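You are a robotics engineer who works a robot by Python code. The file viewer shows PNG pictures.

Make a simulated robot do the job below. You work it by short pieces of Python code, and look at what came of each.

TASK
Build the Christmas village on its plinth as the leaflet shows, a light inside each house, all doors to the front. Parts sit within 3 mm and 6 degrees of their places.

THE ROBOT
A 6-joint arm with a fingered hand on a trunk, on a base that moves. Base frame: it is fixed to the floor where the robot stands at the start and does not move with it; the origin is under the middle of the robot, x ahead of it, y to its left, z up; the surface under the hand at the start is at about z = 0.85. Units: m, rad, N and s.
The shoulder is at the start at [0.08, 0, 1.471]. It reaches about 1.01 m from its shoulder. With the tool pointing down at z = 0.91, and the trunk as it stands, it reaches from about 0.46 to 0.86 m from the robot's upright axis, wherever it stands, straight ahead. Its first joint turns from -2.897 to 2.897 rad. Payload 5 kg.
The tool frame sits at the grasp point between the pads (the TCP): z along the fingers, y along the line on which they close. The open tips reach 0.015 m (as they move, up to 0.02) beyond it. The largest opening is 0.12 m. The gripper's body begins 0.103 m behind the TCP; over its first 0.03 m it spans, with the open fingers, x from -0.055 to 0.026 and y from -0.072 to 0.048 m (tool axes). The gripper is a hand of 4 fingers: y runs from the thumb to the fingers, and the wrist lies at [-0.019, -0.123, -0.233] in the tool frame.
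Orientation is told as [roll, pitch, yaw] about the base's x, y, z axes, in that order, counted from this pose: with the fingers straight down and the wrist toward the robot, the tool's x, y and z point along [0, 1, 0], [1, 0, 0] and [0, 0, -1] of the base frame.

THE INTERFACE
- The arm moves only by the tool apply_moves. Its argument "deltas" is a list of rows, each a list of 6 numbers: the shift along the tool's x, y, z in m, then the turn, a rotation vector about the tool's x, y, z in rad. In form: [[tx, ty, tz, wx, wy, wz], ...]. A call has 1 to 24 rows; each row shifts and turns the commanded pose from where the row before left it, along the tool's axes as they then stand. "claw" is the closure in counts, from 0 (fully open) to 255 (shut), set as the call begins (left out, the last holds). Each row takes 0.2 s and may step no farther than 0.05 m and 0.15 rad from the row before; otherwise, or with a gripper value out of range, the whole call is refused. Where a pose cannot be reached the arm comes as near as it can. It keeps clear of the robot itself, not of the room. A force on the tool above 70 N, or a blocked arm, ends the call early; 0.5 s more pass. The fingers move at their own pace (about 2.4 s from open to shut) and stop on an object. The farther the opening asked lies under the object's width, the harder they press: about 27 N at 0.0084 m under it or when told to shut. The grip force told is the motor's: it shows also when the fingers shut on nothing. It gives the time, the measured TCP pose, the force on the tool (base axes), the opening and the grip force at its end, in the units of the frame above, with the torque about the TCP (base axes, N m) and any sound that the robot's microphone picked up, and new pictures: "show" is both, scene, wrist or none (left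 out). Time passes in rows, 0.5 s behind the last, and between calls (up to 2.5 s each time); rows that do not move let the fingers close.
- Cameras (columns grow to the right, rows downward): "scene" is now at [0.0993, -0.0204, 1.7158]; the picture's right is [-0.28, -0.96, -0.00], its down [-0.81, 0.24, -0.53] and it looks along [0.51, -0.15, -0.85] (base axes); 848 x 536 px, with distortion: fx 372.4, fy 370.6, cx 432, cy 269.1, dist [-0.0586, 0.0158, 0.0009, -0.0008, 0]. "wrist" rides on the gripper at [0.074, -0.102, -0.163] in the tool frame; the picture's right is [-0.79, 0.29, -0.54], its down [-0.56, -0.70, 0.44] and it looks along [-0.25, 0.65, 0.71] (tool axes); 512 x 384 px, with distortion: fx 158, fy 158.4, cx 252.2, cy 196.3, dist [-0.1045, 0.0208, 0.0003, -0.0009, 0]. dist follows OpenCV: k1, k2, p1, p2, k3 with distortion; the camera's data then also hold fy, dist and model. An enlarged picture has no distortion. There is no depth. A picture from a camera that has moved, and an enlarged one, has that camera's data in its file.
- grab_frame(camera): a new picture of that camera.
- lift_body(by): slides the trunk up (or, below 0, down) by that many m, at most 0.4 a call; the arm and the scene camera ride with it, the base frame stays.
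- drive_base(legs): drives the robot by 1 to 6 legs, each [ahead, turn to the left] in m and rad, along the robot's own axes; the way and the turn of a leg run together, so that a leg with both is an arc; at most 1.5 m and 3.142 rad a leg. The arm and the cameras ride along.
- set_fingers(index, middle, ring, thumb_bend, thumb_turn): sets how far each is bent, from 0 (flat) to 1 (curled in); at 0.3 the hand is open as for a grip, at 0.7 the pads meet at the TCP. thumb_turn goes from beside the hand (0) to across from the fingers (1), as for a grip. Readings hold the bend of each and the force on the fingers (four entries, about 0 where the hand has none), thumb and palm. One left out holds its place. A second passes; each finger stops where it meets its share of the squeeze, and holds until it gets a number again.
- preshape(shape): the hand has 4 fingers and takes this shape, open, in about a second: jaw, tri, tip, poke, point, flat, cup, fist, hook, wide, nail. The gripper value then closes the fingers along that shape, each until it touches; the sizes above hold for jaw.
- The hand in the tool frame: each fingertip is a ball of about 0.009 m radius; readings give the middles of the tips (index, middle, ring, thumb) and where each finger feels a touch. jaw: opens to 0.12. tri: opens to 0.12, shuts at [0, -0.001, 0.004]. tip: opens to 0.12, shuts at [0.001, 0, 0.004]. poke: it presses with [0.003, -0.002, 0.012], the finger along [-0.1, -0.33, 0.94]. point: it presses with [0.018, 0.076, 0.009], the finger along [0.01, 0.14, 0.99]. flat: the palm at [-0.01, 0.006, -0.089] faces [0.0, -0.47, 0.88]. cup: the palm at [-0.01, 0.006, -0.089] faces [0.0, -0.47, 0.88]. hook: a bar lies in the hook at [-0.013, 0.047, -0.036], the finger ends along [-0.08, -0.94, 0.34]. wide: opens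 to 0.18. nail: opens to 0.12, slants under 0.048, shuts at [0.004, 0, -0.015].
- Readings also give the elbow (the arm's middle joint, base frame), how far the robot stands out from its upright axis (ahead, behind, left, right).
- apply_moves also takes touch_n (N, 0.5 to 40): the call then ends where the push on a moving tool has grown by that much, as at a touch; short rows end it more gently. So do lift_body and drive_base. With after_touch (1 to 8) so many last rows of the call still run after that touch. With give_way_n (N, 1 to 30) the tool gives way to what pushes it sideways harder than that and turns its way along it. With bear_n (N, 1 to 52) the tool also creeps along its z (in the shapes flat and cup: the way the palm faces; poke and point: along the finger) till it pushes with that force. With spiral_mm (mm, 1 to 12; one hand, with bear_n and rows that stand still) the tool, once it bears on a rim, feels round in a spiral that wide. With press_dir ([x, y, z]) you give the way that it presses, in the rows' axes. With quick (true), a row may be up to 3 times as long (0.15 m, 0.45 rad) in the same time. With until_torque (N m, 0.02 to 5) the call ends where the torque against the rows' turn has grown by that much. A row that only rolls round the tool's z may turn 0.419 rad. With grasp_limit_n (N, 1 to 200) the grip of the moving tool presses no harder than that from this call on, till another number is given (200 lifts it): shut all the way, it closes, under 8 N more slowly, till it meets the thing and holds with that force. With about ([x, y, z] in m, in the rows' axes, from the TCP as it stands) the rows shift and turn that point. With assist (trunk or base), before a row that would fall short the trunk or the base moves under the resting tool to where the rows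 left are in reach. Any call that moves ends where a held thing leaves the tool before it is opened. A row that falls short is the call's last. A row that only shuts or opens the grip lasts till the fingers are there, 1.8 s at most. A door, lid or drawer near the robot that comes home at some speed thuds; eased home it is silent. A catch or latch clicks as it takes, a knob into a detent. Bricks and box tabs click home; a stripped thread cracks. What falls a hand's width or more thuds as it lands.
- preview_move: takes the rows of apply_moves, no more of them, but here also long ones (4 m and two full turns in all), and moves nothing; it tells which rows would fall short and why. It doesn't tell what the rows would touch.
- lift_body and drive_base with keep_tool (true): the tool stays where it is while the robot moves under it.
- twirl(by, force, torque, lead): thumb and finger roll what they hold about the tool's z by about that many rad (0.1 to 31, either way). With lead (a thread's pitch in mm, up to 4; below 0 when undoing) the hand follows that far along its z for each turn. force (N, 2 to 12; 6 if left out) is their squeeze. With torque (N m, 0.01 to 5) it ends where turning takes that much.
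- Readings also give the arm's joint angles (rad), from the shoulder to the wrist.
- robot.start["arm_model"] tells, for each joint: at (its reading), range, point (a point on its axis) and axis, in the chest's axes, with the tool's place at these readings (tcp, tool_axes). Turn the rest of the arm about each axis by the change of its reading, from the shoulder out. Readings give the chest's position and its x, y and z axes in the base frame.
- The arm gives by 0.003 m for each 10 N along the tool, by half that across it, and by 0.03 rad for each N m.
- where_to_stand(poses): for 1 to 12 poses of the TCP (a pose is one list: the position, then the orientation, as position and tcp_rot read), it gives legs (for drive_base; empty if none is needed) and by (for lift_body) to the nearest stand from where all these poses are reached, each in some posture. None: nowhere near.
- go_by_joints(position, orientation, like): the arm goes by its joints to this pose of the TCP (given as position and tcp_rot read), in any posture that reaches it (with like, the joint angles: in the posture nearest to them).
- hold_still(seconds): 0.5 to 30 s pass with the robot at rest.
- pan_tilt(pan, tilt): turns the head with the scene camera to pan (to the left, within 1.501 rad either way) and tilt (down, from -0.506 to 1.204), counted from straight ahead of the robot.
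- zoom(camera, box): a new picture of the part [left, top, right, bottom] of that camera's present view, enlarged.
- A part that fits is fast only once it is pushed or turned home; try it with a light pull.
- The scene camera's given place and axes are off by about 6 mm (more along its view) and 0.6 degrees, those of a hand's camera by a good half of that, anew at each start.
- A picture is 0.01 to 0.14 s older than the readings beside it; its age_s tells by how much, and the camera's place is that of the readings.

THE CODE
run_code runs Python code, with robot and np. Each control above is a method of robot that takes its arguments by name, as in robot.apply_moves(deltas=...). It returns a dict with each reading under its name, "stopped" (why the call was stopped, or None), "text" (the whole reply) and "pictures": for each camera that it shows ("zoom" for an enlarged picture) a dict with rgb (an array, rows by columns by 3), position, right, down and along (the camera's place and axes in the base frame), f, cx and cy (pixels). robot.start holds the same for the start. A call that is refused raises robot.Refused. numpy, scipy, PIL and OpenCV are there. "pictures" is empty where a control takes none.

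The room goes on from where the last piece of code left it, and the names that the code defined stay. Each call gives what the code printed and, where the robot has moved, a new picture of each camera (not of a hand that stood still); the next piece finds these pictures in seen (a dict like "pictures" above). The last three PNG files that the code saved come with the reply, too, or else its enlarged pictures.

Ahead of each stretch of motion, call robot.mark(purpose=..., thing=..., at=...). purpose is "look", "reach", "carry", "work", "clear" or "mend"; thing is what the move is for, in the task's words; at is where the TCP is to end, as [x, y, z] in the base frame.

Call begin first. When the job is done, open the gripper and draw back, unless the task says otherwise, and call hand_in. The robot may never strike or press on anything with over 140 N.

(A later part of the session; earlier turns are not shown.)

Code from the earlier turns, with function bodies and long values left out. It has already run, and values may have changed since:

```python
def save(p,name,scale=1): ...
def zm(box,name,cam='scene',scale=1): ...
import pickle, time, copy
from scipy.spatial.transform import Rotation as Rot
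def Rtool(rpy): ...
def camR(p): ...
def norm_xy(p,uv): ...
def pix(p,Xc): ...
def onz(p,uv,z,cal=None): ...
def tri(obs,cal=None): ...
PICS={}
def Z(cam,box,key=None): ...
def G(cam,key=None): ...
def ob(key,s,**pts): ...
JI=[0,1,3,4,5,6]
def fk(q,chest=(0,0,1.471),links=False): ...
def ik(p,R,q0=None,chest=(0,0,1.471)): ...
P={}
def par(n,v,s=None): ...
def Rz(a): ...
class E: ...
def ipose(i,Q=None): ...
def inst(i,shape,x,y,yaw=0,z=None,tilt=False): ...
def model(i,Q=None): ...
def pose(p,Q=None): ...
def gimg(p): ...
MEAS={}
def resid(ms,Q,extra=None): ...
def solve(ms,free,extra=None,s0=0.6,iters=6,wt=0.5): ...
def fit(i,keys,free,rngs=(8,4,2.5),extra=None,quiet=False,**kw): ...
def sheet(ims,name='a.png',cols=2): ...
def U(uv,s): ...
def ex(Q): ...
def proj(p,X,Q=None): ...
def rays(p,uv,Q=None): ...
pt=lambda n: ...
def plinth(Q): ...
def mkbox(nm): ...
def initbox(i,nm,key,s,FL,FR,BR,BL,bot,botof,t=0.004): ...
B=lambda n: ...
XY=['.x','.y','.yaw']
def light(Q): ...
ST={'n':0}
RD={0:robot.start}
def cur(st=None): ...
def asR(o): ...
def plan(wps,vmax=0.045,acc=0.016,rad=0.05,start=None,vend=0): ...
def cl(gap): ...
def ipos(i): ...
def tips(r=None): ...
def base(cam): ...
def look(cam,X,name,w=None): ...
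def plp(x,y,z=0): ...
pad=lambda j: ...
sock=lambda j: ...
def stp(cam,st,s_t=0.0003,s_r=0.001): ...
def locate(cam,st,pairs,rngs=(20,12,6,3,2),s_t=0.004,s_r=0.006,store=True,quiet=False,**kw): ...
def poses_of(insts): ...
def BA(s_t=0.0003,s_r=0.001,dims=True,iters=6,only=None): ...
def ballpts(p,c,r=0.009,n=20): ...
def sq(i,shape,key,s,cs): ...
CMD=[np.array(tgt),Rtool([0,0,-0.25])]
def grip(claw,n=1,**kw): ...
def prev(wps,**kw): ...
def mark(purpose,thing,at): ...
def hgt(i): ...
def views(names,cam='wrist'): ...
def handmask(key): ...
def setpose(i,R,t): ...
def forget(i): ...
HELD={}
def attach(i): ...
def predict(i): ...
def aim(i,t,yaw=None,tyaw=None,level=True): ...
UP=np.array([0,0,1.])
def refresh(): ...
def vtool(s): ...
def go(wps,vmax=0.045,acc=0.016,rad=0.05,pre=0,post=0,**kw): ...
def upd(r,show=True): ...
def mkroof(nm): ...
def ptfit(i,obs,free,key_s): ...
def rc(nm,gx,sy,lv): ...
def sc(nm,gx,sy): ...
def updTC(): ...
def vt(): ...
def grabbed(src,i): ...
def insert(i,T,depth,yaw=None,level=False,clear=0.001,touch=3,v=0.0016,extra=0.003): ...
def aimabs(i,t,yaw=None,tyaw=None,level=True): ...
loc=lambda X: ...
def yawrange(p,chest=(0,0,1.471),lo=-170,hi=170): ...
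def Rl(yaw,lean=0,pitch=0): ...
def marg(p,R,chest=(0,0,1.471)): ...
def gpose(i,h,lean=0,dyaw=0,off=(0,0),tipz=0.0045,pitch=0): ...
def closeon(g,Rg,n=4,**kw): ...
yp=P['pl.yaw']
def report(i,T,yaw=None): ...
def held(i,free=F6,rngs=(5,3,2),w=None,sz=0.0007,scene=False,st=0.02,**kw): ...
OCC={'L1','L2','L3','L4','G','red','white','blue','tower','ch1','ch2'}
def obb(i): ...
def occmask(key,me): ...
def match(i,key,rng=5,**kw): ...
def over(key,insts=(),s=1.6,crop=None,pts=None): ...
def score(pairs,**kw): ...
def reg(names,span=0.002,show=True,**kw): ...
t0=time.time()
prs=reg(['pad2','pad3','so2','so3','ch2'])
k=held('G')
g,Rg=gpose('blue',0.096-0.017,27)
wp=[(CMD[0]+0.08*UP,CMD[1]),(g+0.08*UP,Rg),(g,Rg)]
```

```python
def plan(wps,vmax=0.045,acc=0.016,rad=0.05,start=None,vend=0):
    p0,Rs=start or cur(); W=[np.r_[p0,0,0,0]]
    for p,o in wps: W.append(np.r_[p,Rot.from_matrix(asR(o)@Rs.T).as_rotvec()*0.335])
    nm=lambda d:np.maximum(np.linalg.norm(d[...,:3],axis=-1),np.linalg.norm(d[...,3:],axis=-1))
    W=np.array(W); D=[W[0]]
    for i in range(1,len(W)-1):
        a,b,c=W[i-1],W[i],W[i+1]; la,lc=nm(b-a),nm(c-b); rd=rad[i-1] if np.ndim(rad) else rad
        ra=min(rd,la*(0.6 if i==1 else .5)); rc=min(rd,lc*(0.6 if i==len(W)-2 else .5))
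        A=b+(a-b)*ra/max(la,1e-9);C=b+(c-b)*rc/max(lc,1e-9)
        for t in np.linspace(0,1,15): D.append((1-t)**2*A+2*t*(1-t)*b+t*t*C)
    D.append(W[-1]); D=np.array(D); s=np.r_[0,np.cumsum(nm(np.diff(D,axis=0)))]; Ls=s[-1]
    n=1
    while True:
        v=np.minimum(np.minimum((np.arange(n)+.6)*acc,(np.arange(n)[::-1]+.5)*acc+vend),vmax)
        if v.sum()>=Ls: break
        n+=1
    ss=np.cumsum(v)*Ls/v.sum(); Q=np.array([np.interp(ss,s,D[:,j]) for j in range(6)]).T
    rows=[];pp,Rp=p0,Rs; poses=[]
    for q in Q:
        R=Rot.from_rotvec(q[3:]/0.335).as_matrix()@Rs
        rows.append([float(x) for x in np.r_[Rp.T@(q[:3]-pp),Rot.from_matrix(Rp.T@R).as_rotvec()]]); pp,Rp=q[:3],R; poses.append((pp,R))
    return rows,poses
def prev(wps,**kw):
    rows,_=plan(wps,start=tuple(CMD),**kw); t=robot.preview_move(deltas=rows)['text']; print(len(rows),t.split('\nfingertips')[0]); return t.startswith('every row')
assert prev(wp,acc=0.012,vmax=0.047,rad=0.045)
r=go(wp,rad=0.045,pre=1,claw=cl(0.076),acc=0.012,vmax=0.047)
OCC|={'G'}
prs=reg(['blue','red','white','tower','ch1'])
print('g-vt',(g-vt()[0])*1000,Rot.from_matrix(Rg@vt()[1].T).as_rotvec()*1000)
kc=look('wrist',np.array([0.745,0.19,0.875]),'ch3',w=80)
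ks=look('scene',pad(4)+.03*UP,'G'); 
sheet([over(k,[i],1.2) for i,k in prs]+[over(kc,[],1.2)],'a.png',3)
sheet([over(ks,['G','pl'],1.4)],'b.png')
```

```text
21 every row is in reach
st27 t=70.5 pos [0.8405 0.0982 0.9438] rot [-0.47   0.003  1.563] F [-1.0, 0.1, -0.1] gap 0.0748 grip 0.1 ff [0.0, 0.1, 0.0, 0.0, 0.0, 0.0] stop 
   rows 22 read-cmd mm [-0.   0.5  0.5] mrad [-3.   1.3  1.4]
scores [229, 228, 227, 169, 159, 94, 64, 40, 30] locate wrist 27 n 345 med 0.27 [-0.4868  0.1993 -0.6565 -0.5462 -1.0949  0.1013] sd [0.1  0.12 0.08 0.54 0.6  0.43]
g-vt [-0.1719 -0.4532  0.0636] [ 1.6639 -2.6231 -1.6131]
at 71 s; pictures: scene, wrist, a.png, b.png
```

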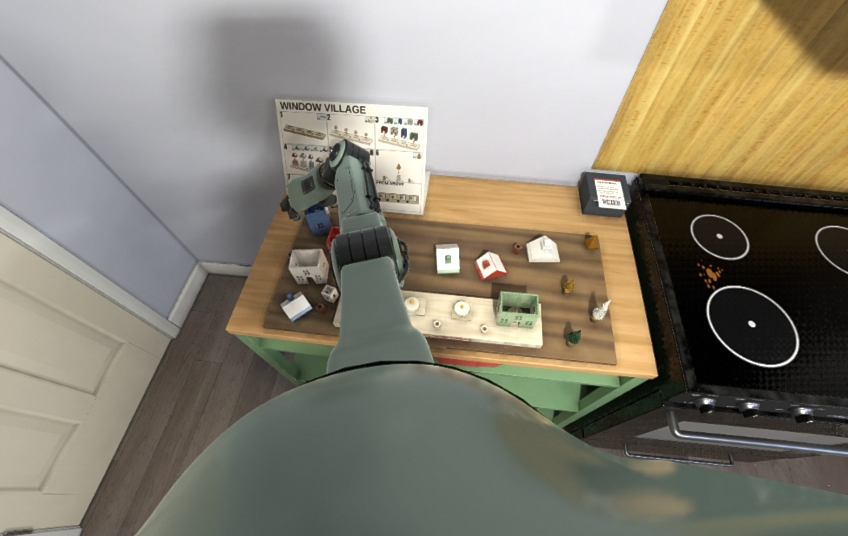

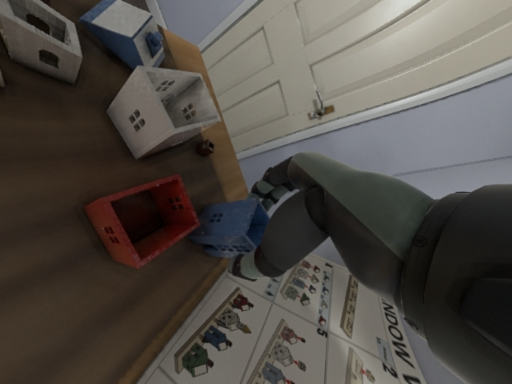

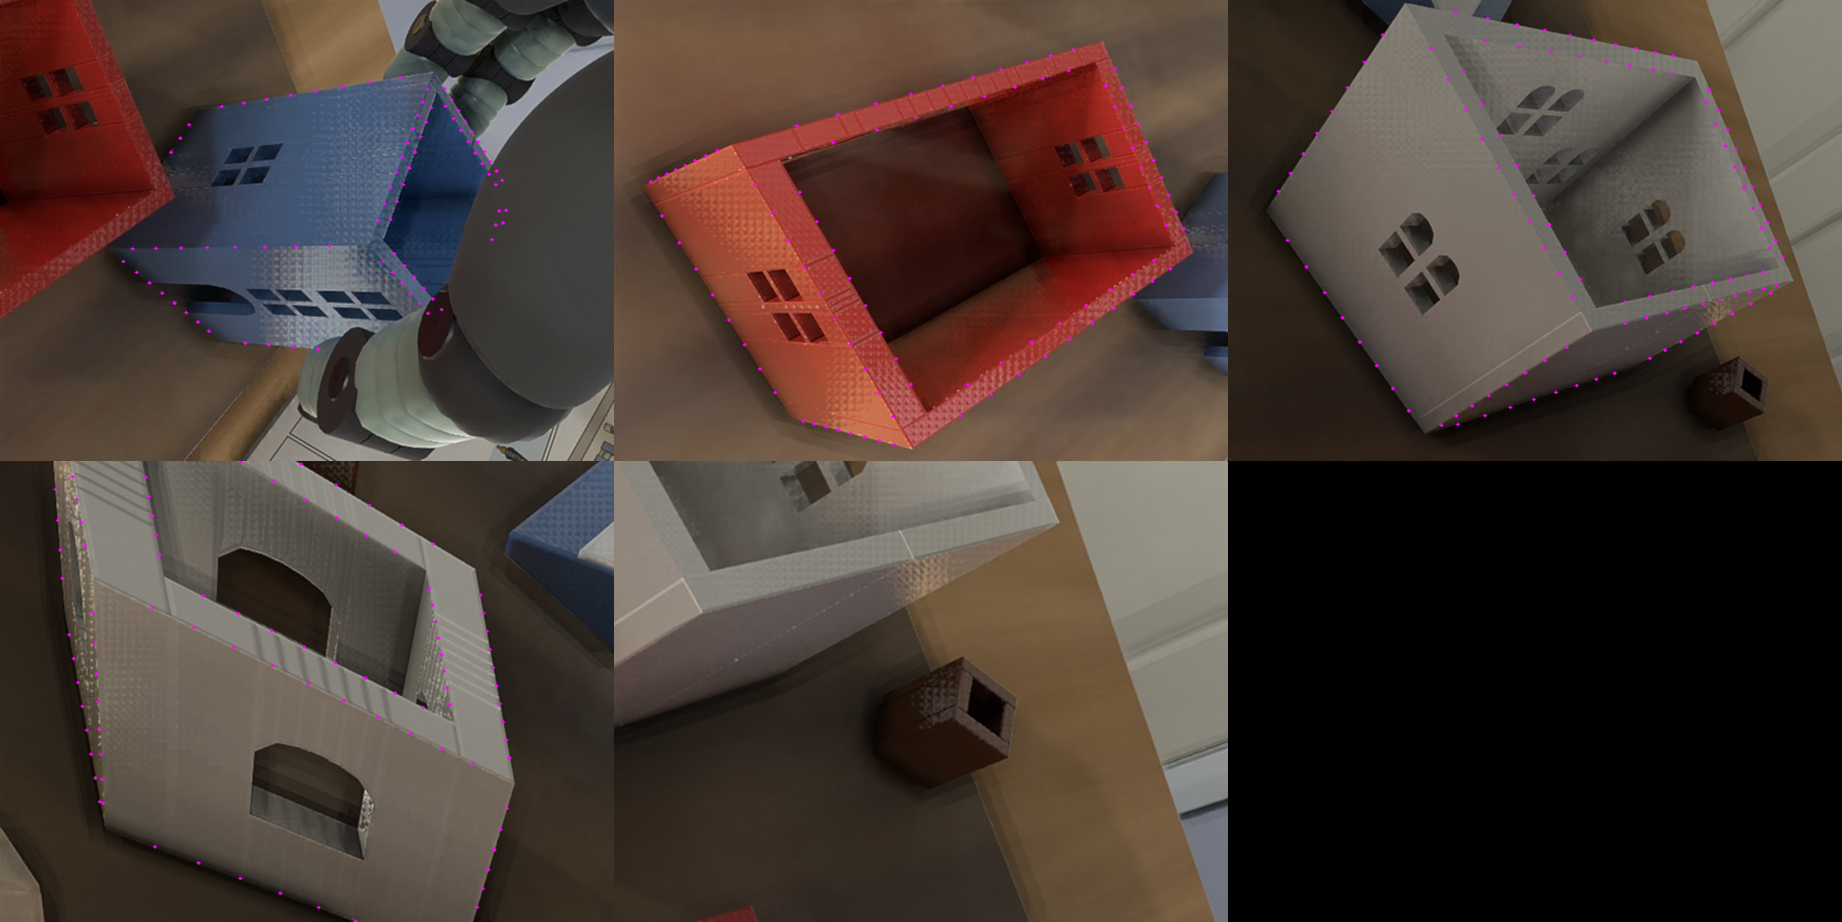

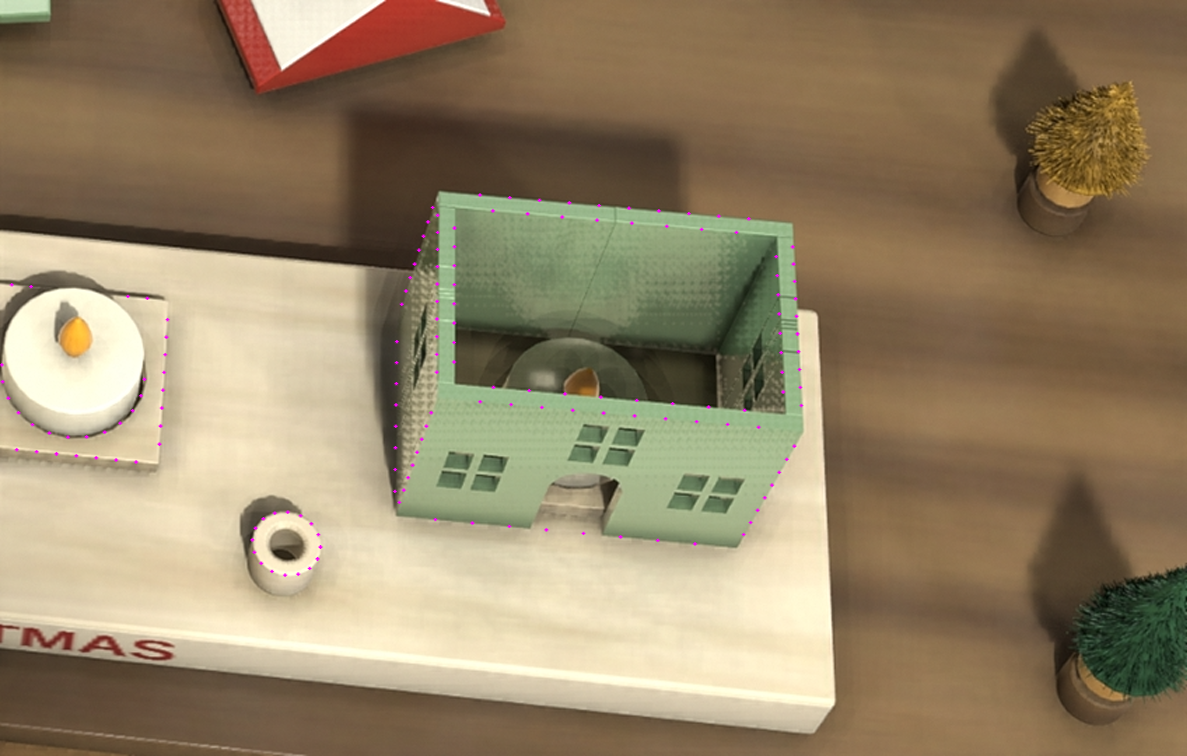

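```python
sq('ch3','Ch','w27_ch3',1.2,np.array([(962,656),(1016,699),(1008,757),(953,720)])-[614,461]); fit('ch3',['w27_ch3','w22_ch3'],XY,rngs=(6,3,2),mask=None); OCC.add('ch3')
locate('scene',27,[('pl',ks)],rngs=(3,2),s_t=0.0003,s_r=0.0003)
P['G.rx']=P['G.ry']=0; fit('G',[ks,'w26_G'],['.x','.y','.z','.yaw'],rngs=(3,2)); report('G',pad(4)); forget('G')
r=grip(255)
prs=reg(['red','white','tower','ch3'])
k=grabbed('blue','Bl'); par('Bl.rx',0,0.03);par('Bl.ry',0,0.03); OCC.discard('blue')
fit('Bl',[k],['.x','.y','.yaw','.rx','.ry'],rngs=(6,4,2)); print((ipos('Bl')-ipos('blue'))*1000,P['Bl.yaw']-P['blue.yaw']); attach('Bl'); OCC.add('Bl')
sheet([over(k,['Bl'],1.5),over('w27_ch3',['ch3'],1.5)],'a.png')
```

```text
ch3 n 194 med 0.36 .x=0.7511(0.1) .y=0.1904(0.1) .yaw=-1.0945(8.4)
locate scene 27 n 46 med 0.19 [-0.0193 -0.0435  0.0145  0.0359 -0.0176 -0.0058] sd [0.21 0.21 0.3  0.23 0.23 0.3 ]
G n 174 med 0.25 .x=0.4135(0.1) .y=-0.3136(0.1) .z=0.8823(0.2) .yaw=-0.3904(1.7)
G err(back,left,up) mm [ 0.08 -0.45 -5.36] yaw deg 0.59 tilt deg [0. 0.]
st28 t=72.2 pos [0.8402 0.098  0.9437] rot [-0.468  0.003  1.563] F [1.0, -0.1, -0.5] gap 0.052 grip 7.9 ff [3.8, 3.8, 0.1, 0.1, 7.2, 0.1] stop 
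  | mean force: [0.02, 0.33, 0.04] | touch: [[0.0113, 0.0265, 0.0041], [-0.0111, 0.0273, 0.0051], -, [-0.0002, -0.0298, 0.0035]]
   tips [[0.0109, 0.0338, 0.0037], [-0.0107, 0.0338, 0.0043], [-0.0329, -0.0085, -0.0714], [-0.0002, -0.0376, 0.003]]
scores [232, 232, 232, 195, 192, 91, 66, 63, 49] locate wrist 28 n 389 med 0.29 [-0.3629  0.2963 -0.6927 -0.4502 -0.8303 -0.0543] sd [0.09 0.13 0.07 0.53 0.41 0.53]
Bl n 67 med 0.34 .x=0.8422(0.3) .y=0.0977(0.2) .yaw=1.5682(3.6) .rx=0.0040(2.2) .ry=0.0023(2.5)
[-0.3167  0.0857  0.    ] 0.006630181588306527
in tool mm [35.8  0.  75.3]
at 72 s; pictures: scene, wrist, a.png
```

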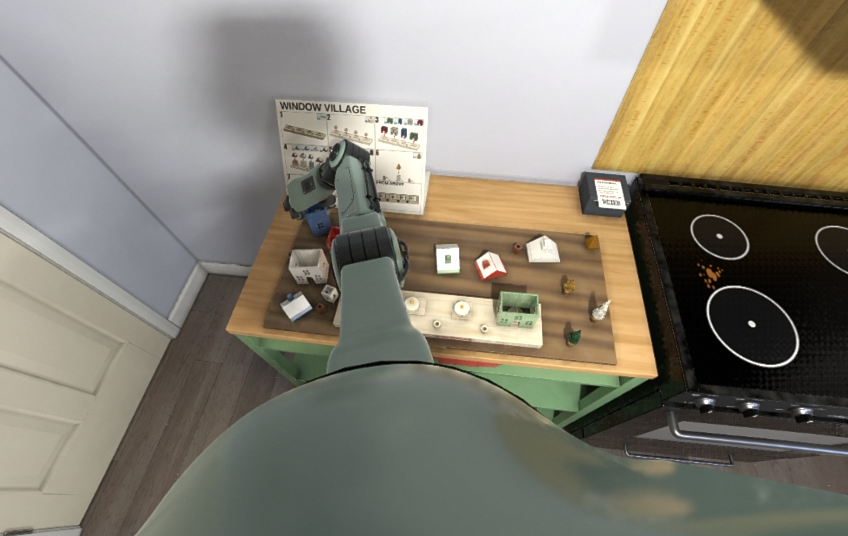

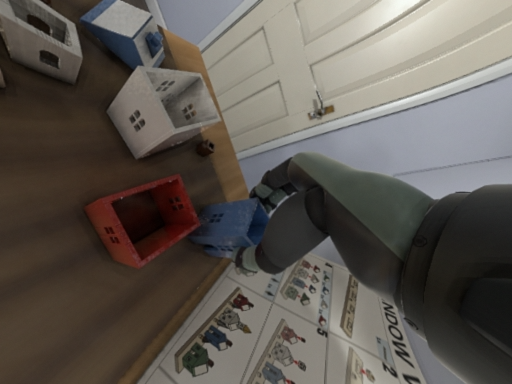

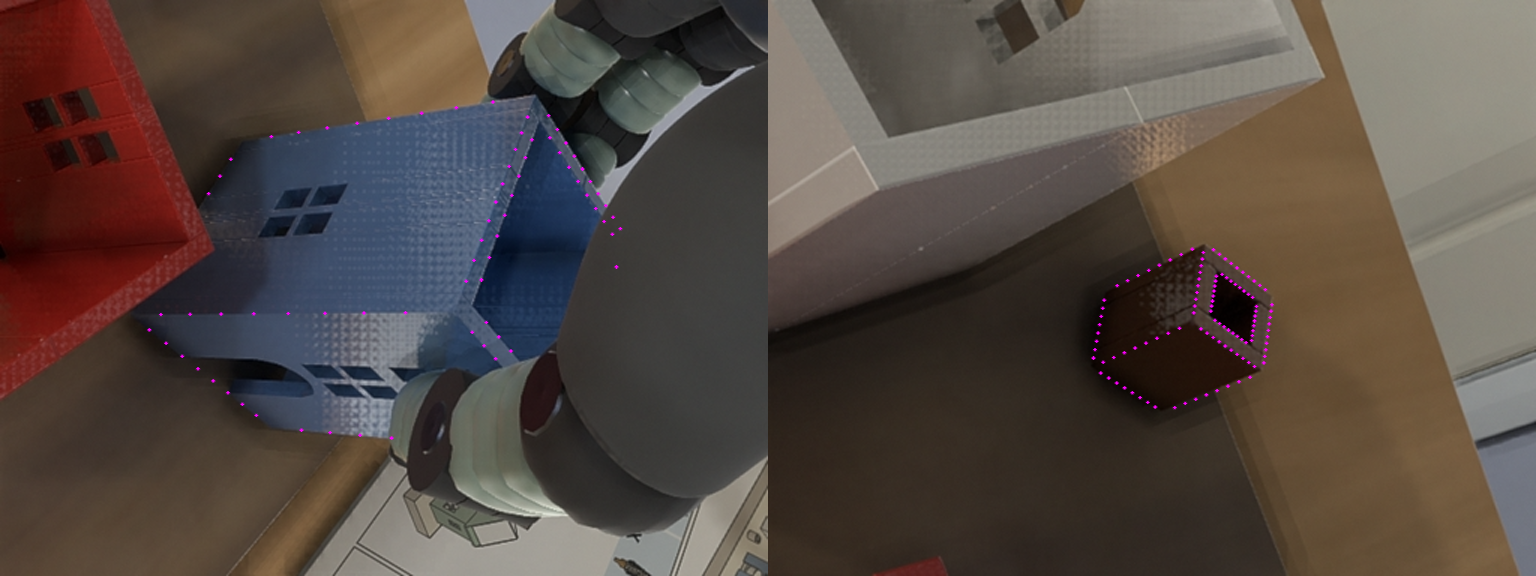

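```python
p,R=aimabs('Bl',pad(3)+0.005*UP,yaw=yp)
mark('carry','blue house',p-0.010*UP)
wp=[(CMD[0]+0.115*UP,CMD[1]),(p+0.07*UP,R),(p,R)]
kw=dict(vmax=0.046,acc=0.01,rad=0.035)
assert prev(wp,**kw)
go(wp,**kw)
prs=reg(['pad1','pad2','so1','so2','red','ch2'])
k=held('Bl',rngs=(8,5,3,2)); report('Bl',pad(3))
sheet([over(k,['Bl','pl'],1.4)]+[over(q[1],[q[0]],1.4) for q in prs[:3]],'a.png')
```

```text
23 every row is in reach
st29 t=77.2 pos [ 0.4643 -0.193   0.9758] rot [-0.468  0.004 -0.406] F [-0.1, 1.1, -1.4] gap 0.0501 grip 7.5 ff [3.8, 3.4, 0.1, 0.0, 7.3, 0.0] stop 
  | touch: [[0.0117, 0.0272, 0.0054], [-0.0109, 0.0272, 0.0048], -, [0.0017, -0.0291, 0.0034]]
   rows 23 read-cmd mm [-0.1  2.   0.2] mrad [ 1.9 -2.4 -0. ]
scores [60, 59, 59, 33, 21, 14, 12, 7, 6] locate wrist 29 n 87 med 0.20 [-0.8526 -0.8265 -0.5409  0.5687 -0.8323  0.0084] sd [0.36 0.34 0.29 1.23 2.06 1.18]
Bl n 75 med 0.18 .x=0.4626(0.1) .y=-0.1940(0.3) .z=0.8922(0.3) .yaw=-0.4042(3.4) .rx=-0.0111(2.6) .ry=0.0064(2.1)
   moved in hand mm [-1.28 -0.33 -0.63]
Bl err(back,left,up) mm [-1.42  2.16  4.49] yaw deg -0.20 tilt deg [-0.73  0.09]
at 77 s; pictures: scene, wrist, a.png
```

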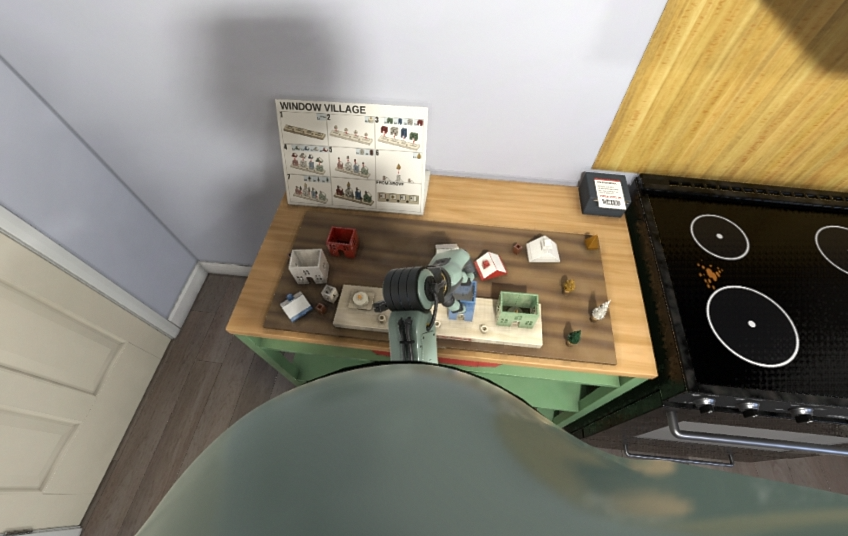

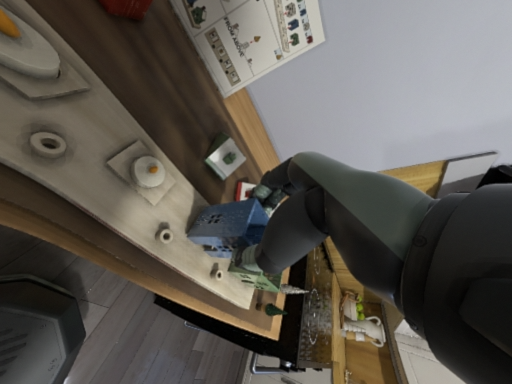

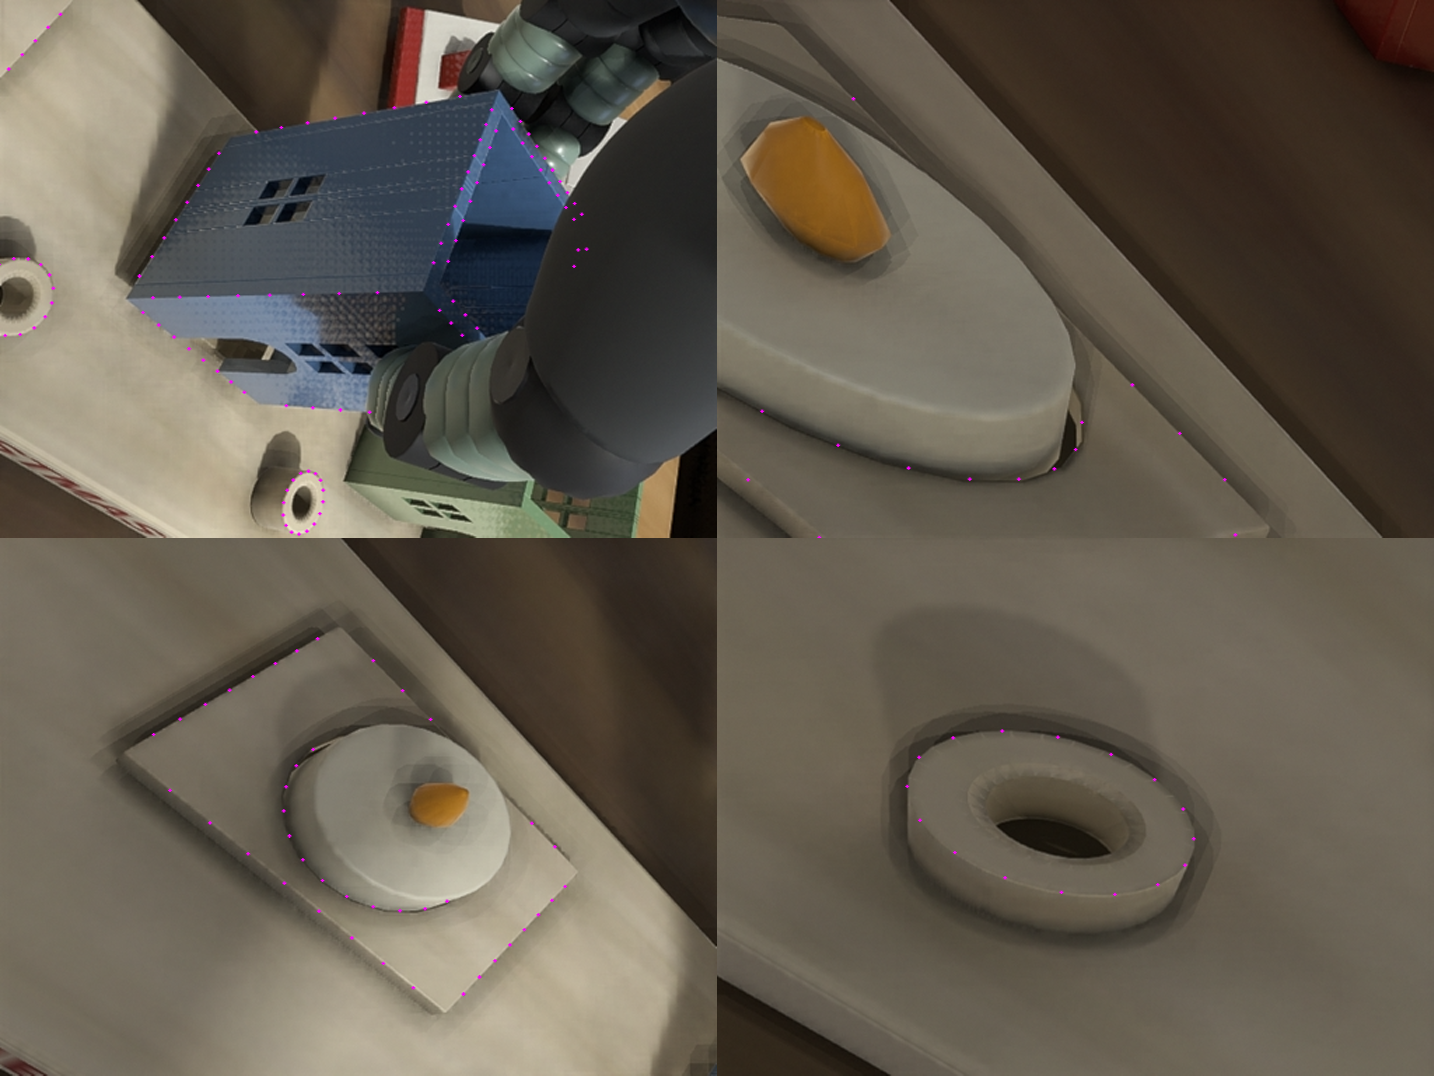

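```python
attach('Bl')
RG=['pad2','so1','so2','so3','G']
prs=reg(RG); k=held('Bl'); report('Bl',pad(3))
ks=look('scene',ipos('Bl')+.03*UP,'Bl'); locate('scene',ST['n'],[('G',look('scene',ipos('G')+.03*UP,'G')),('pl',look('scene',pad(4),'pad4'))],rngs=(3,2),s_t=0.0003,s_r=0.0003,store=False)
im=over(ks,['Bl'],1.2)
attach('Bl')
p,R=aim('Bl',pad(3)+0.002*UP,yaw=yp)
go([(p,R)],vmax=0.002,acc=0.002)
prs=reg(RG); k=held('Bl'); report('Bl',pad(3))
ks=look('scene',ipos('Bl')+.03*UP,'Bl')
sheet([im,over(ks,['Bl'],1.2),over(k,['Bl','pl'],1.5)],'a.png')
```

```text
in tool mm [36.3 -0.9 75.4]
scores [106, 106, 106, 78, 61, 41, 36, 35, 28] locate wrist 29 n 152 med 0.19 [-1.0438 -0.8153 -0.6512  0.9294  0.1623 -0.0814] sd [0.28 0.3  0.16 1.05 1.32 0.98]
Bl n 75 med 0.17 .x=0.4626(0.2) .y=-0.1941(0.3) .z=0.8921(0.3) .yaw=-0.4042(3.4) .rx=-0.0114(2.6) .ry=0.0069(2.1)
   moved in hand mm [ 0.01 -0.1  -0.11]
Bl err(back,left,up) mm [-1.33  2.11  4.44] yaw deg -0.20 tilt deg [-0.75  0.11]
locate scene 29 n 124 med 0.23 [-0.0636 -0.0358  0.0496  0.0408 -0.0646 -0.0113] sd [0.2  0.2  0.28 0.23 0.23 0.29]
in tool mm [36.3 -0.8 75.4]
st30 t=78.3 pos [ 0.4643 -0.1982  0.9736] rot [-0.459  0.005 -0.406] F [-0.7, -0.3, -1.4] gap 0.0501 grip 7.9 ff [3.8, 3.4, 0.0, 0.0, 7.4, 0.0] stop 
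  | touch: [[0.0123, 0.0264, 0.0047], [-0.0106, 0.0271, 0.0043], -, [0.001, -0.0284, 0.0024]]
   rows 4 read-cmd mm [0.1 0.2 0.4] mrad [-0.8  1.8 -3.6]
scores [111, 111, 111, 72, 65, 37, 32, 31, 20] locate wrist 30 n 151 med 0.18 [-1.1868 -0.9342 -0.336   1.7117 -0.0201  1.15  ] sd [0.26 0.3  0.15 1.06 1.29 0.99]
Bl n 74 med 0.13 .x=0.4629(0.2) .y=-0.1976(0.3) .z=0.8897(0.3) .yaw=-0.4043(3.4) .rx=-0.0024(2.6) .ry=0.0059(2.1)
   moved in hand mm [-0.05 -0.08 -0.02]
Bl err(back,left,up) mm [ 0.29 -1.08  1.97] yaw deg -0.21 tilt deg [-0.26  0.26]
at 78 s; pictures: scene, wrist
```

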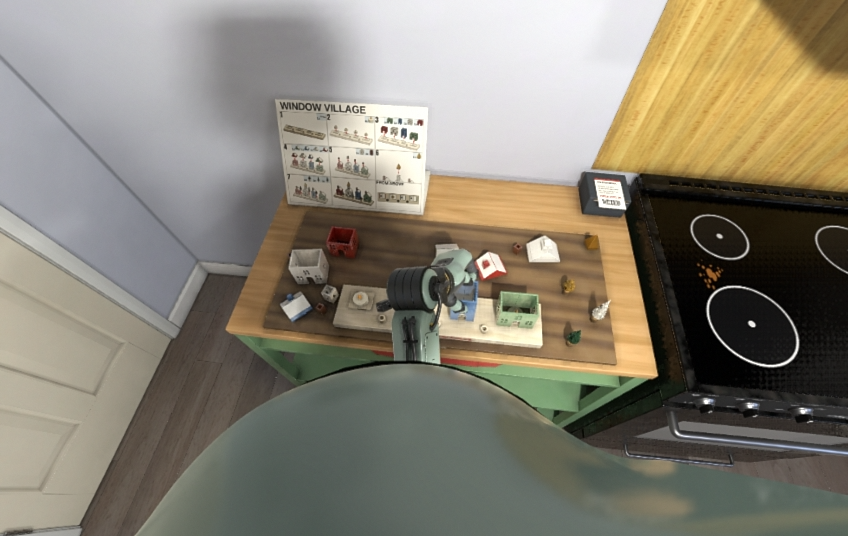

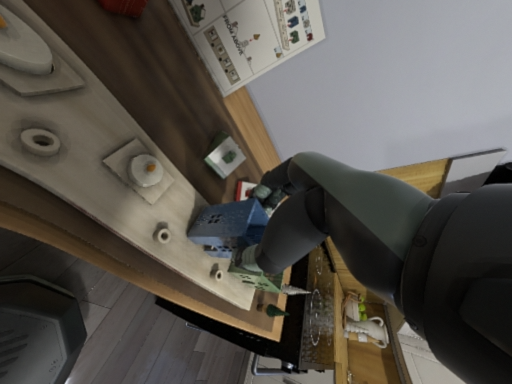

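```python
for s in range(2,ST['n']+1):
    if 'cmd' in RD[s] and f'wrist@{s}.tx' in P:
        p,R=vtool(s); c=RD[s]['cmd']; q,_=ik(p,R,q0=np.array(RD[s]['joint angles'])[JI]); qc,_=ik(*c,q0=q)
        print(s,'vis-cmd',np.round((p-c[0])*1000,1),'rot',np.round(Rot.from_matrix(R@c[1].T).as_rotvec()*1000,1),'vis-read',np.round((p-cur(s)[0])*1000,1),'dq',np.round((q-qc)*1000,1),'qc',np.round(qc,4),bool(RD[s]['stopped']))
sheet([over(ks,['Bl'],1.1),over(k,['Bl','pl'],1.5)],'a.png')
```

```text
2 vis-cmd [ 0.  -0.2 -0.2] rot [-3.1  1.  -2.4] vis-read [-0.2 -0.9 -0. ] dq [-1.9  0.6 -1.3 -5.1 -0.8  2.7] qc [-0.0236  0.1957  1.7811 -0.1672 -1.3523  0.2572] False
4 vis-cmd [0.7 0.3 0.3] rot [-3.7 -0.4 -2.4] vis-read [ 0.  -0.4 -0.4] dq [-3.2  1.8 -1.6 -6.8 -0.7  5. ] qc [-0.018   0.1574  1.6418 -0.1733 -1.1764  0.2832] False
5 vis-cmd [-0.4 -0.1 -0.3] rot [-3.7  1.  -1.6] vis-read [-0.9 -0.5 -0.1] dq [-2.8 -0.2 -0.5 -5.6 -1.4  2.7] qc [-0.1241 -0.0292  1.9605 -0.2284 -1.326   0.3602] False
6 vis-cmd [ 0.2 -0.4  1.3] rot [-3.1  0.1 -1.6] vis-read [-0.4 -1.   0.4] dq [-1.4  1.5  2.2 -4.1 -4.5  0.8] qc [-0.1245 -0.0281  1.9494 -0.2293 -1.3163  0.363 ] False
7 vis-cmd [ 0.2 -0.4  1.3] rot [-3.2 -0.  -1.7] vis-read [-0.4 -1.   0.4] dq [-1.6  1.5  2.1 -4.4 -4.3  1. ] qc [-0.1245 -0.0281  1.9494 -0.2293 -1.3163  0.363 ] False
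8 vis-cmd [ 0.2 -0.2 -0.1] rot [-3.1 -1.5 -1.6] vis-read [ 0.2  0.1 -0.1] dq [-1.9 -0.2 -0.7 -4.9  1.4  2.7] qc [-0.1255 -0.0329  1.9388 -0.2308 -1.3016  0.3675] True
9 vis-cmd [-1.2  1.7 -1.9] rot [ 1.9 -2.2  1.2] vis-read [0.5 0.7 0.5] dq [ 0.  -5.8  3.4  3.7  3.  -1.6] qc [ 0.5899  0.4685  1.1863  0.1337 -1.0219 -0.2224] False
10 vis-cmd [-1.   1.4 -2.1] rot [ 0.9 -3.8  0.6] vis-read [ 0.5  1.3 -0.6] dq [ 0.1 -6.2  3.   3.7  5.8 -1.5] qc [ 0.5916  0.4731  1.1848  0.1346 -1.0251 -0.2238] False
11 vis-cmd [-1.1  1.4 -2.2] rot [ 1.  -3.6  0.7] vis-read [ 0.5  1.2 -0.6] dq [ 0.3 -6.3  2.8  3.8  5.8 -1.8] qc [ 0.5916  0.4731  1.1848  0.1346 -1.0251 -0.2238] False
12 vis-cmd [ 1.   0.2 -1.5] rot [0.6 0.7 0.4] vis-read [ 0.8 -0.5  0.2] dq [-0.7  1.8 -6.   0.1  3.3  0.9] qc [ 0.1797 -0.1365  2.074  -0.1365 -1.306   0.213 ] False
13 vis-cmd [ 0.5 -0.4 -0.1] rot [ 1.1 -0.5  0.3] vis-read [ 0.5 -0.9 -0.1] dq [ 2.1  1.2 -1.4  2.4  0.8 -1.8] qc [ 0.1772 -0.1453  2.0523 -0.1392 -1.2761  0.2197] True
14 vis-cmd [ 2.4  0.5 -1.2] rot [ 4.4  1.7 -3.3] vis-read [-0.2  1.2  0.6] dq [ -2.9   7.1 -11.    0.5  -3.3   5.9] qc [ 0.5684  0.1622  1.6401 -0.5298 -1.4282  0.9571] False
15 vis-cmd [ 2.6  0.8 -0.9] rot [ 4.   0.5 -2.7] vis-read [-0.1  1.2  0.8] dq [-3.5  6.3 -9.3  0.7 -3.1  6.2] qc [ 0.5684  0.1622  1.6401 -0.5298 -1.4282  0.9571] False
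16 vis-cmd [0.6 0.7 0.1] rot [-3.9 -1.2 -0.3] vis-read [1.1 0.4 0. ] dq [-5.1 -0.8 -0.2 -5.9  2.1  5. ] qc [ 0.3718 -0.1377  2.0705 -0.3148 -1.3662  0.5022] False
17 vis-cmd [ 0.6  0.9 -0.4] rot [-4.7 -1.7 -0.3] vis-read [-0.2  0.4 -0.4] dq [-6.4 -1.7 -1.3 -7.4  4.4  7. ] qc [ 0.3655 -0.1425  2.0504 -0.3199 -1.3444  0.516 ] True
18 vis-cmd [-0.2  1.9 -0.2] rot [-1.3 -3.3 -2.8] vis-read [-0.4  0.3  0.8] dq [ -0.7 -11.7  20.3  -0.7  -3.3   6.5] qc [ 1.044   0.7236  0.7387  0.5324 -1.0555 -0.9945] False
19 vis-cmd [ 0.9  1.9 -0.7] rot [-0.1 -0.8 -2.4] vis-read [-0.2  0.3 -0.5] dq [-2.8 -6.7 10.3 -2.2 -0.1  6.9] qc [ 1.0453  0.7338  0.7168  0.5363 -1.0461 -1.0025] False
20 vis-cmd [ 0.8  1.  -0.7] rot [1.5 3.8 2.2] vis-read [ 0.6 -0.3 -0.5] dq [-4.3  1.5 -2.2 -3.1 -2.3  2. ] qc [ 0.9255 -0.0421  1.9705  0.314  -1.3612 -0.5011] False
21 vis-cmd [1.3 0.6 0.4] rot [0.5 1.9 2.1] vis-read [0.8 0.7 0.4] dq [-4.1  2.3 -0.6 -2.4 -2.7  2.5] qc [ 0.9284 -0.0445  1.9508  0.3171 -1.341  -0.5108] True
22 vis-cmd [ 1.7 -0.2  0.1] rot [ 0.2  0.3 -3.8] vis-read [ 0.8 -0.4 -0.5] dq [-1.2  4.  -6.6 -1.1  4.6  2.8] qc [ 0.4042  0.5826  1.1069  0.616  -1.3731 -1.542 ] False
23 vis-cmd [ 1.5  1.  -0.1] rot [2.1 0.3 1.1] vis-read [ 1.3  0.6 -2.5] dq [-1.7  4.4 -8.3  1.9  2.7 -0.9] qc [ 0.4062  0.578   1.1039  0.6187 -1.3703 -1.5521] False
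24 vis-cmd [ 2.1  1.1 -0.3] rot [ 0.4 -3.   1.3] vis-read [ 0.6  1.1 -0. ] dq [-4.5  0.3 -2.1 -0.2  3.8  4. ] qc [ 0.7579 -0.0714  2.1135  0.0177 -1.3548 -0.4431] False
25 vis-cmd [ 1.1  0.7 -0.9] rot [ 2.5 -2.3  0.5] vis-read [0.8 0.4 0.5] dq [-1.2  0.1 -2.8  2.2  2.7  2.2] qc [ 0.7534 -0.0807  2.1129  0.0017 -1.3353 -0.4483] False
26 vis-cmd [1.1 1.1 0.2] rot [ 2.3 -3.8 -1.1] vis-read [0.8 0.  0.2] dq [-2.2 -0.5  0.7  1.2  0.9  5. ] qc [ 0.7509 -0.0856  2.0957  0.0009 -1.3133 -0.4472] True
27 vis-cmd [ 0.2  0.5 -0.1] rot [-1.7  2.6  1.6] vis-read [ 0.2 -0.1 -0.5] dq [ -1.    5.8 -10.7  -0.9   1.5  -2. ] qc [ 0.0364  0.8852  0.5517  0.7481 -1.1176 -1.9874] False
28 vis-cmd [-0.   0.4 -0.1] rot [-1.5  2.9  1.3] vis-read [ 0.3  0.  -0.5] dq [-0.9  4.6 -8.3 -1.3  0.5 -0.7] qc [ 0.0364  0.8852  0.5517  0.7481 -1.1176 -1.9874] False
29 vis-cmd [0.6 2.8 0.2] rot [ 1.7 -3.8  0.1] vis-read [ 0.6  0.8 -0. ] dq [-7.2 -1.7  2.1 -2.2 -0.9  8. ] qc [ 0.211  -0.0989  2.1747 -0.4934 -1.4648 -0.0709] False
30 vis-cmd [0.9 1.9 0.2] rot [ 0.   1.8 -3.3] vis-read [ 0.8  1.7 -0.2] dq [-7.8  3.3 -2.2 -6.5 -7.   7.2] qc [ 0.2316 -0.1022  2.1731 -0.4697 -1.4497 -0.0801] False
at 78 s; pictures: a.png
```

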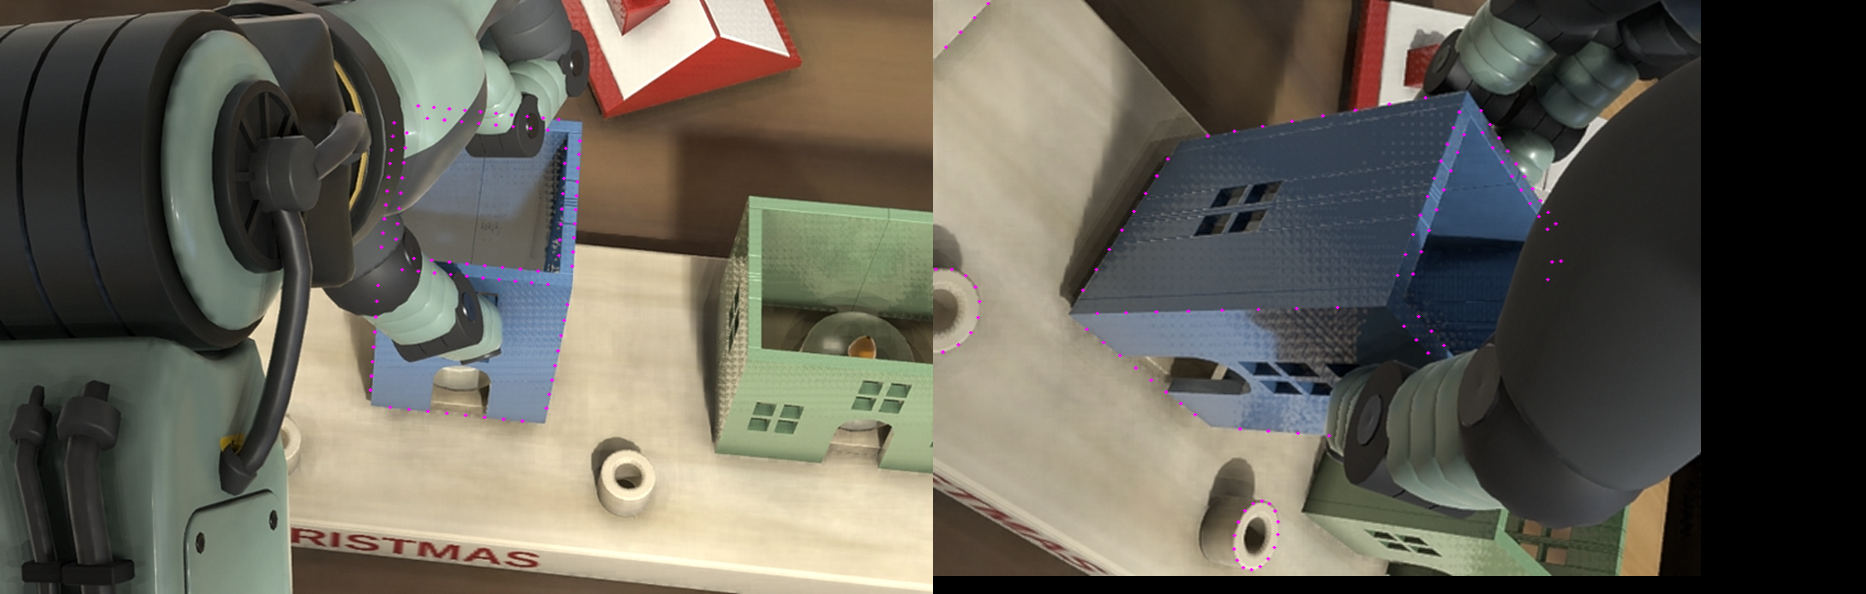

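```python
attach('Bl')
r=insert('Bl',pad(3),0.005,clear=0.001,yaw=yp)
prs=reg(RG); k=held('Bl'); report('Bl',pad(3))
ks=look('scene',ipos('Bl')+.03*UP,'Bl')
sheet([over(ks,['Bl'],1.1),over(k,['Bl','pl'],1.5)],'a.png')
```

```text
in tool mm [37.2 -1.1 75.3]
st31 t=80.5 pos [ 0.4645 -0.1969  0.9666] rot [-0.459  0.005 -0.396] F [0.0, -0.2, -1.1] gap 0.0501 grip 8.1 ff [4.0, 3.6, 0.0, 0.1, 7.6, 0.0] stop stopped in row 8: the force on the tool changed by as much as was asked
  | touch: [[0.0117, 0.026, 0.0049], [-0.0106, 0.026, 0.005], -, [0.0005, -0.0301, 0.0037]]
   rows 8 read-cmd mm [0.1 0.4 0. ] mrad [-0.8  1.8  2.7]
scores [107, 107, 91, 68, 64, 49, 40, 29, 22] locate wrist 31 n 151 med 0.16 [-1.1214 -1.0424 -0.7648  0.7954 -0.6002  1.425 ] sd [0.25 0.28 0.14 1.03 1.24 0.95]
Bl n 73 med 0.21 .x=0.4630(0.2) .y=-0.1965(0.3) .z=0.8825(0.3) .yaw=-0.3961(3.4) .rx=0.0016(2.6) .ry=0.0013(2.1)
   moved in hand mm [-0.    0.19 -0.01]
Bl err(back,left,up) mm [-0.    0.01 -5.18] yaw deg 0.26 tilt deg [0.05 0.11]
at 80 s; pictures: scene, wrist, a.png
```

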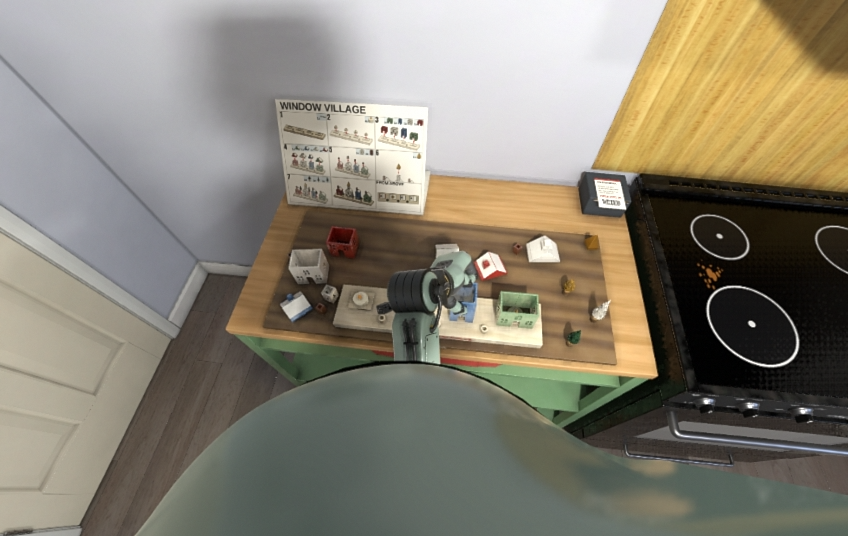

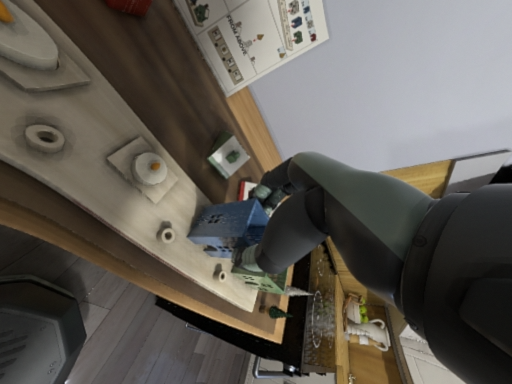

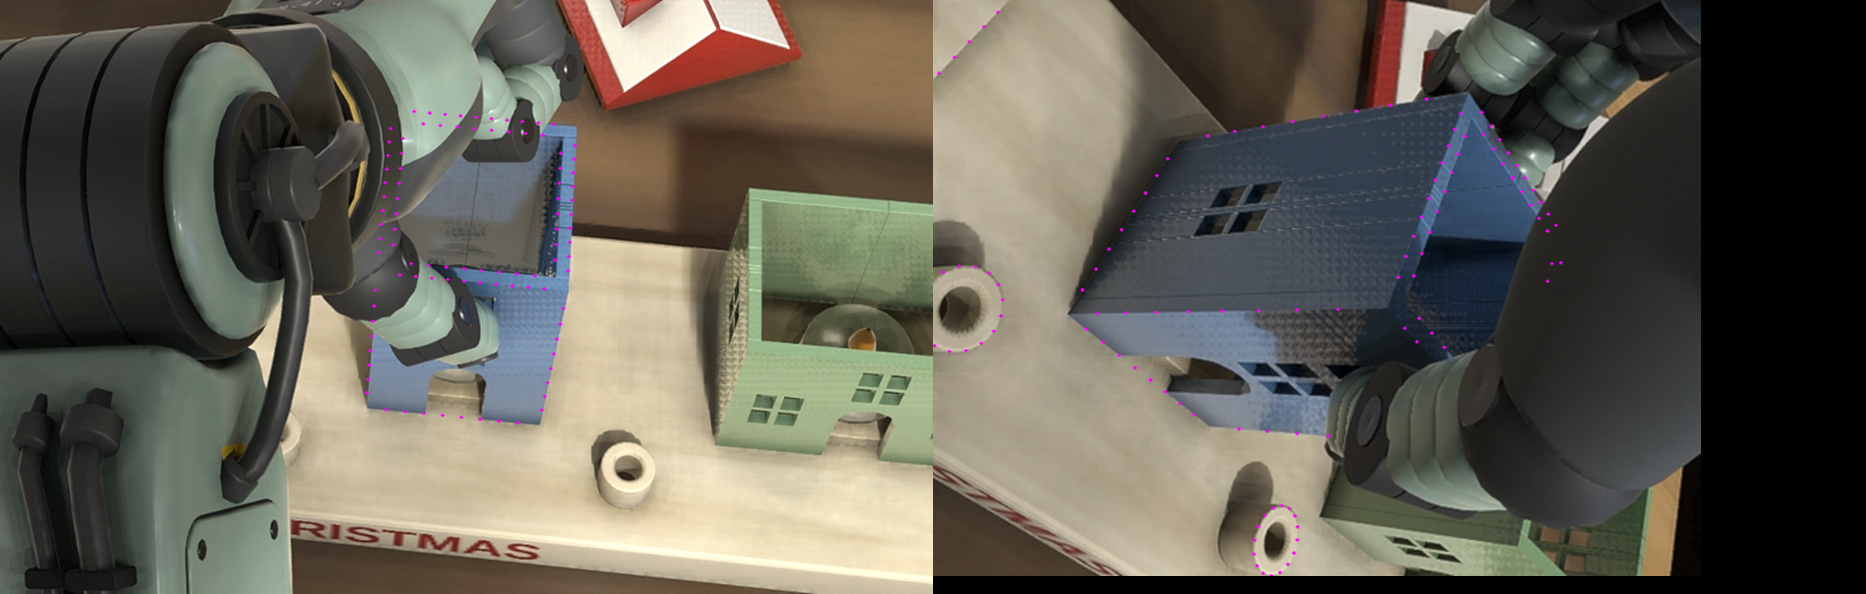

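```python
del HELD['Bl']
g,Rg=gpose('white',0.078-0.014,15)
mark('reach','white house',g)
wp=[(CMD[0]+0.07*UP,CMD[1]),(g+0.09*UP,Rg),(g,Rg)]
kw=dict(rad=0.04,acc=0.012,vmax=0.046)
assert prev(wp,**kw)
r=go(wp,pre=1,claw=cl(0.076),**kw)
prs=reg(['white','red','tower','ch1','ch3','pad1'])
print('g-vt',(g-vt()[0])*1000,Rot.from_matrix(Rg@vt()[1].T).as_rotvec()*1000)
look('wrist',ipos('broof')+.015*UP,'broof',w=130)
ks=look('scene',pad(3)+.04*UP,'Bl'); P['Bl.rx']=P['Bl.ry']=0; fit('Bl',[ks,'w31_Bl'],['.x','.y','.z','.yaw'],rngs=(3,2),mask=None); report('Bl',pad(3)); forget('Bl')
sheet([over(k,[i],1.2) for i,k in prs[:4]]+[over(ks,['Bl'],.72)],'a.png',3)
```

```text
16 every row is in reach
st32 t=85.4 pos [0.6895 0.1437 0.9293] rot [-0.263  0.003 -0.257] F [-0.7, -0.9, 0.3] gap 0.0767 grip 0.2 ff [0.0, 0.0, 0.1, 0.0, 0.0, 0.0] stop 
   rows 17 read-cmd mm [1.7 0.3 0.6] mrad [-0.4  3.2 -6. ]
scores [329, 327, 327, 156, 95, 85, 79, 73, 67] locate wrist 32 n 482 med 0.26 [-1.6954 -1.0026 -0.3993  0.4707  0.1391  0.0963] sd [0.17 0.17 0.11 0.71 0.8  0.29]
g-vt [-2.2631 -0.1984 -0.3423] [ 0.2319 -1.0825  3.0231]
Bl n 175 med 0.26 .x=0.4630(0.1) .y=-0.1970(0.1) .z=0.8822(0.1) .yaw=-0.3964(2.3)
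Bl err(back,left,up) mm [ 0.14 -0.43 -5.5 ] yaw deg 0.24 tilt deg [0. 0.]
at 85 s; pictures: scene, wrist, a.png
```

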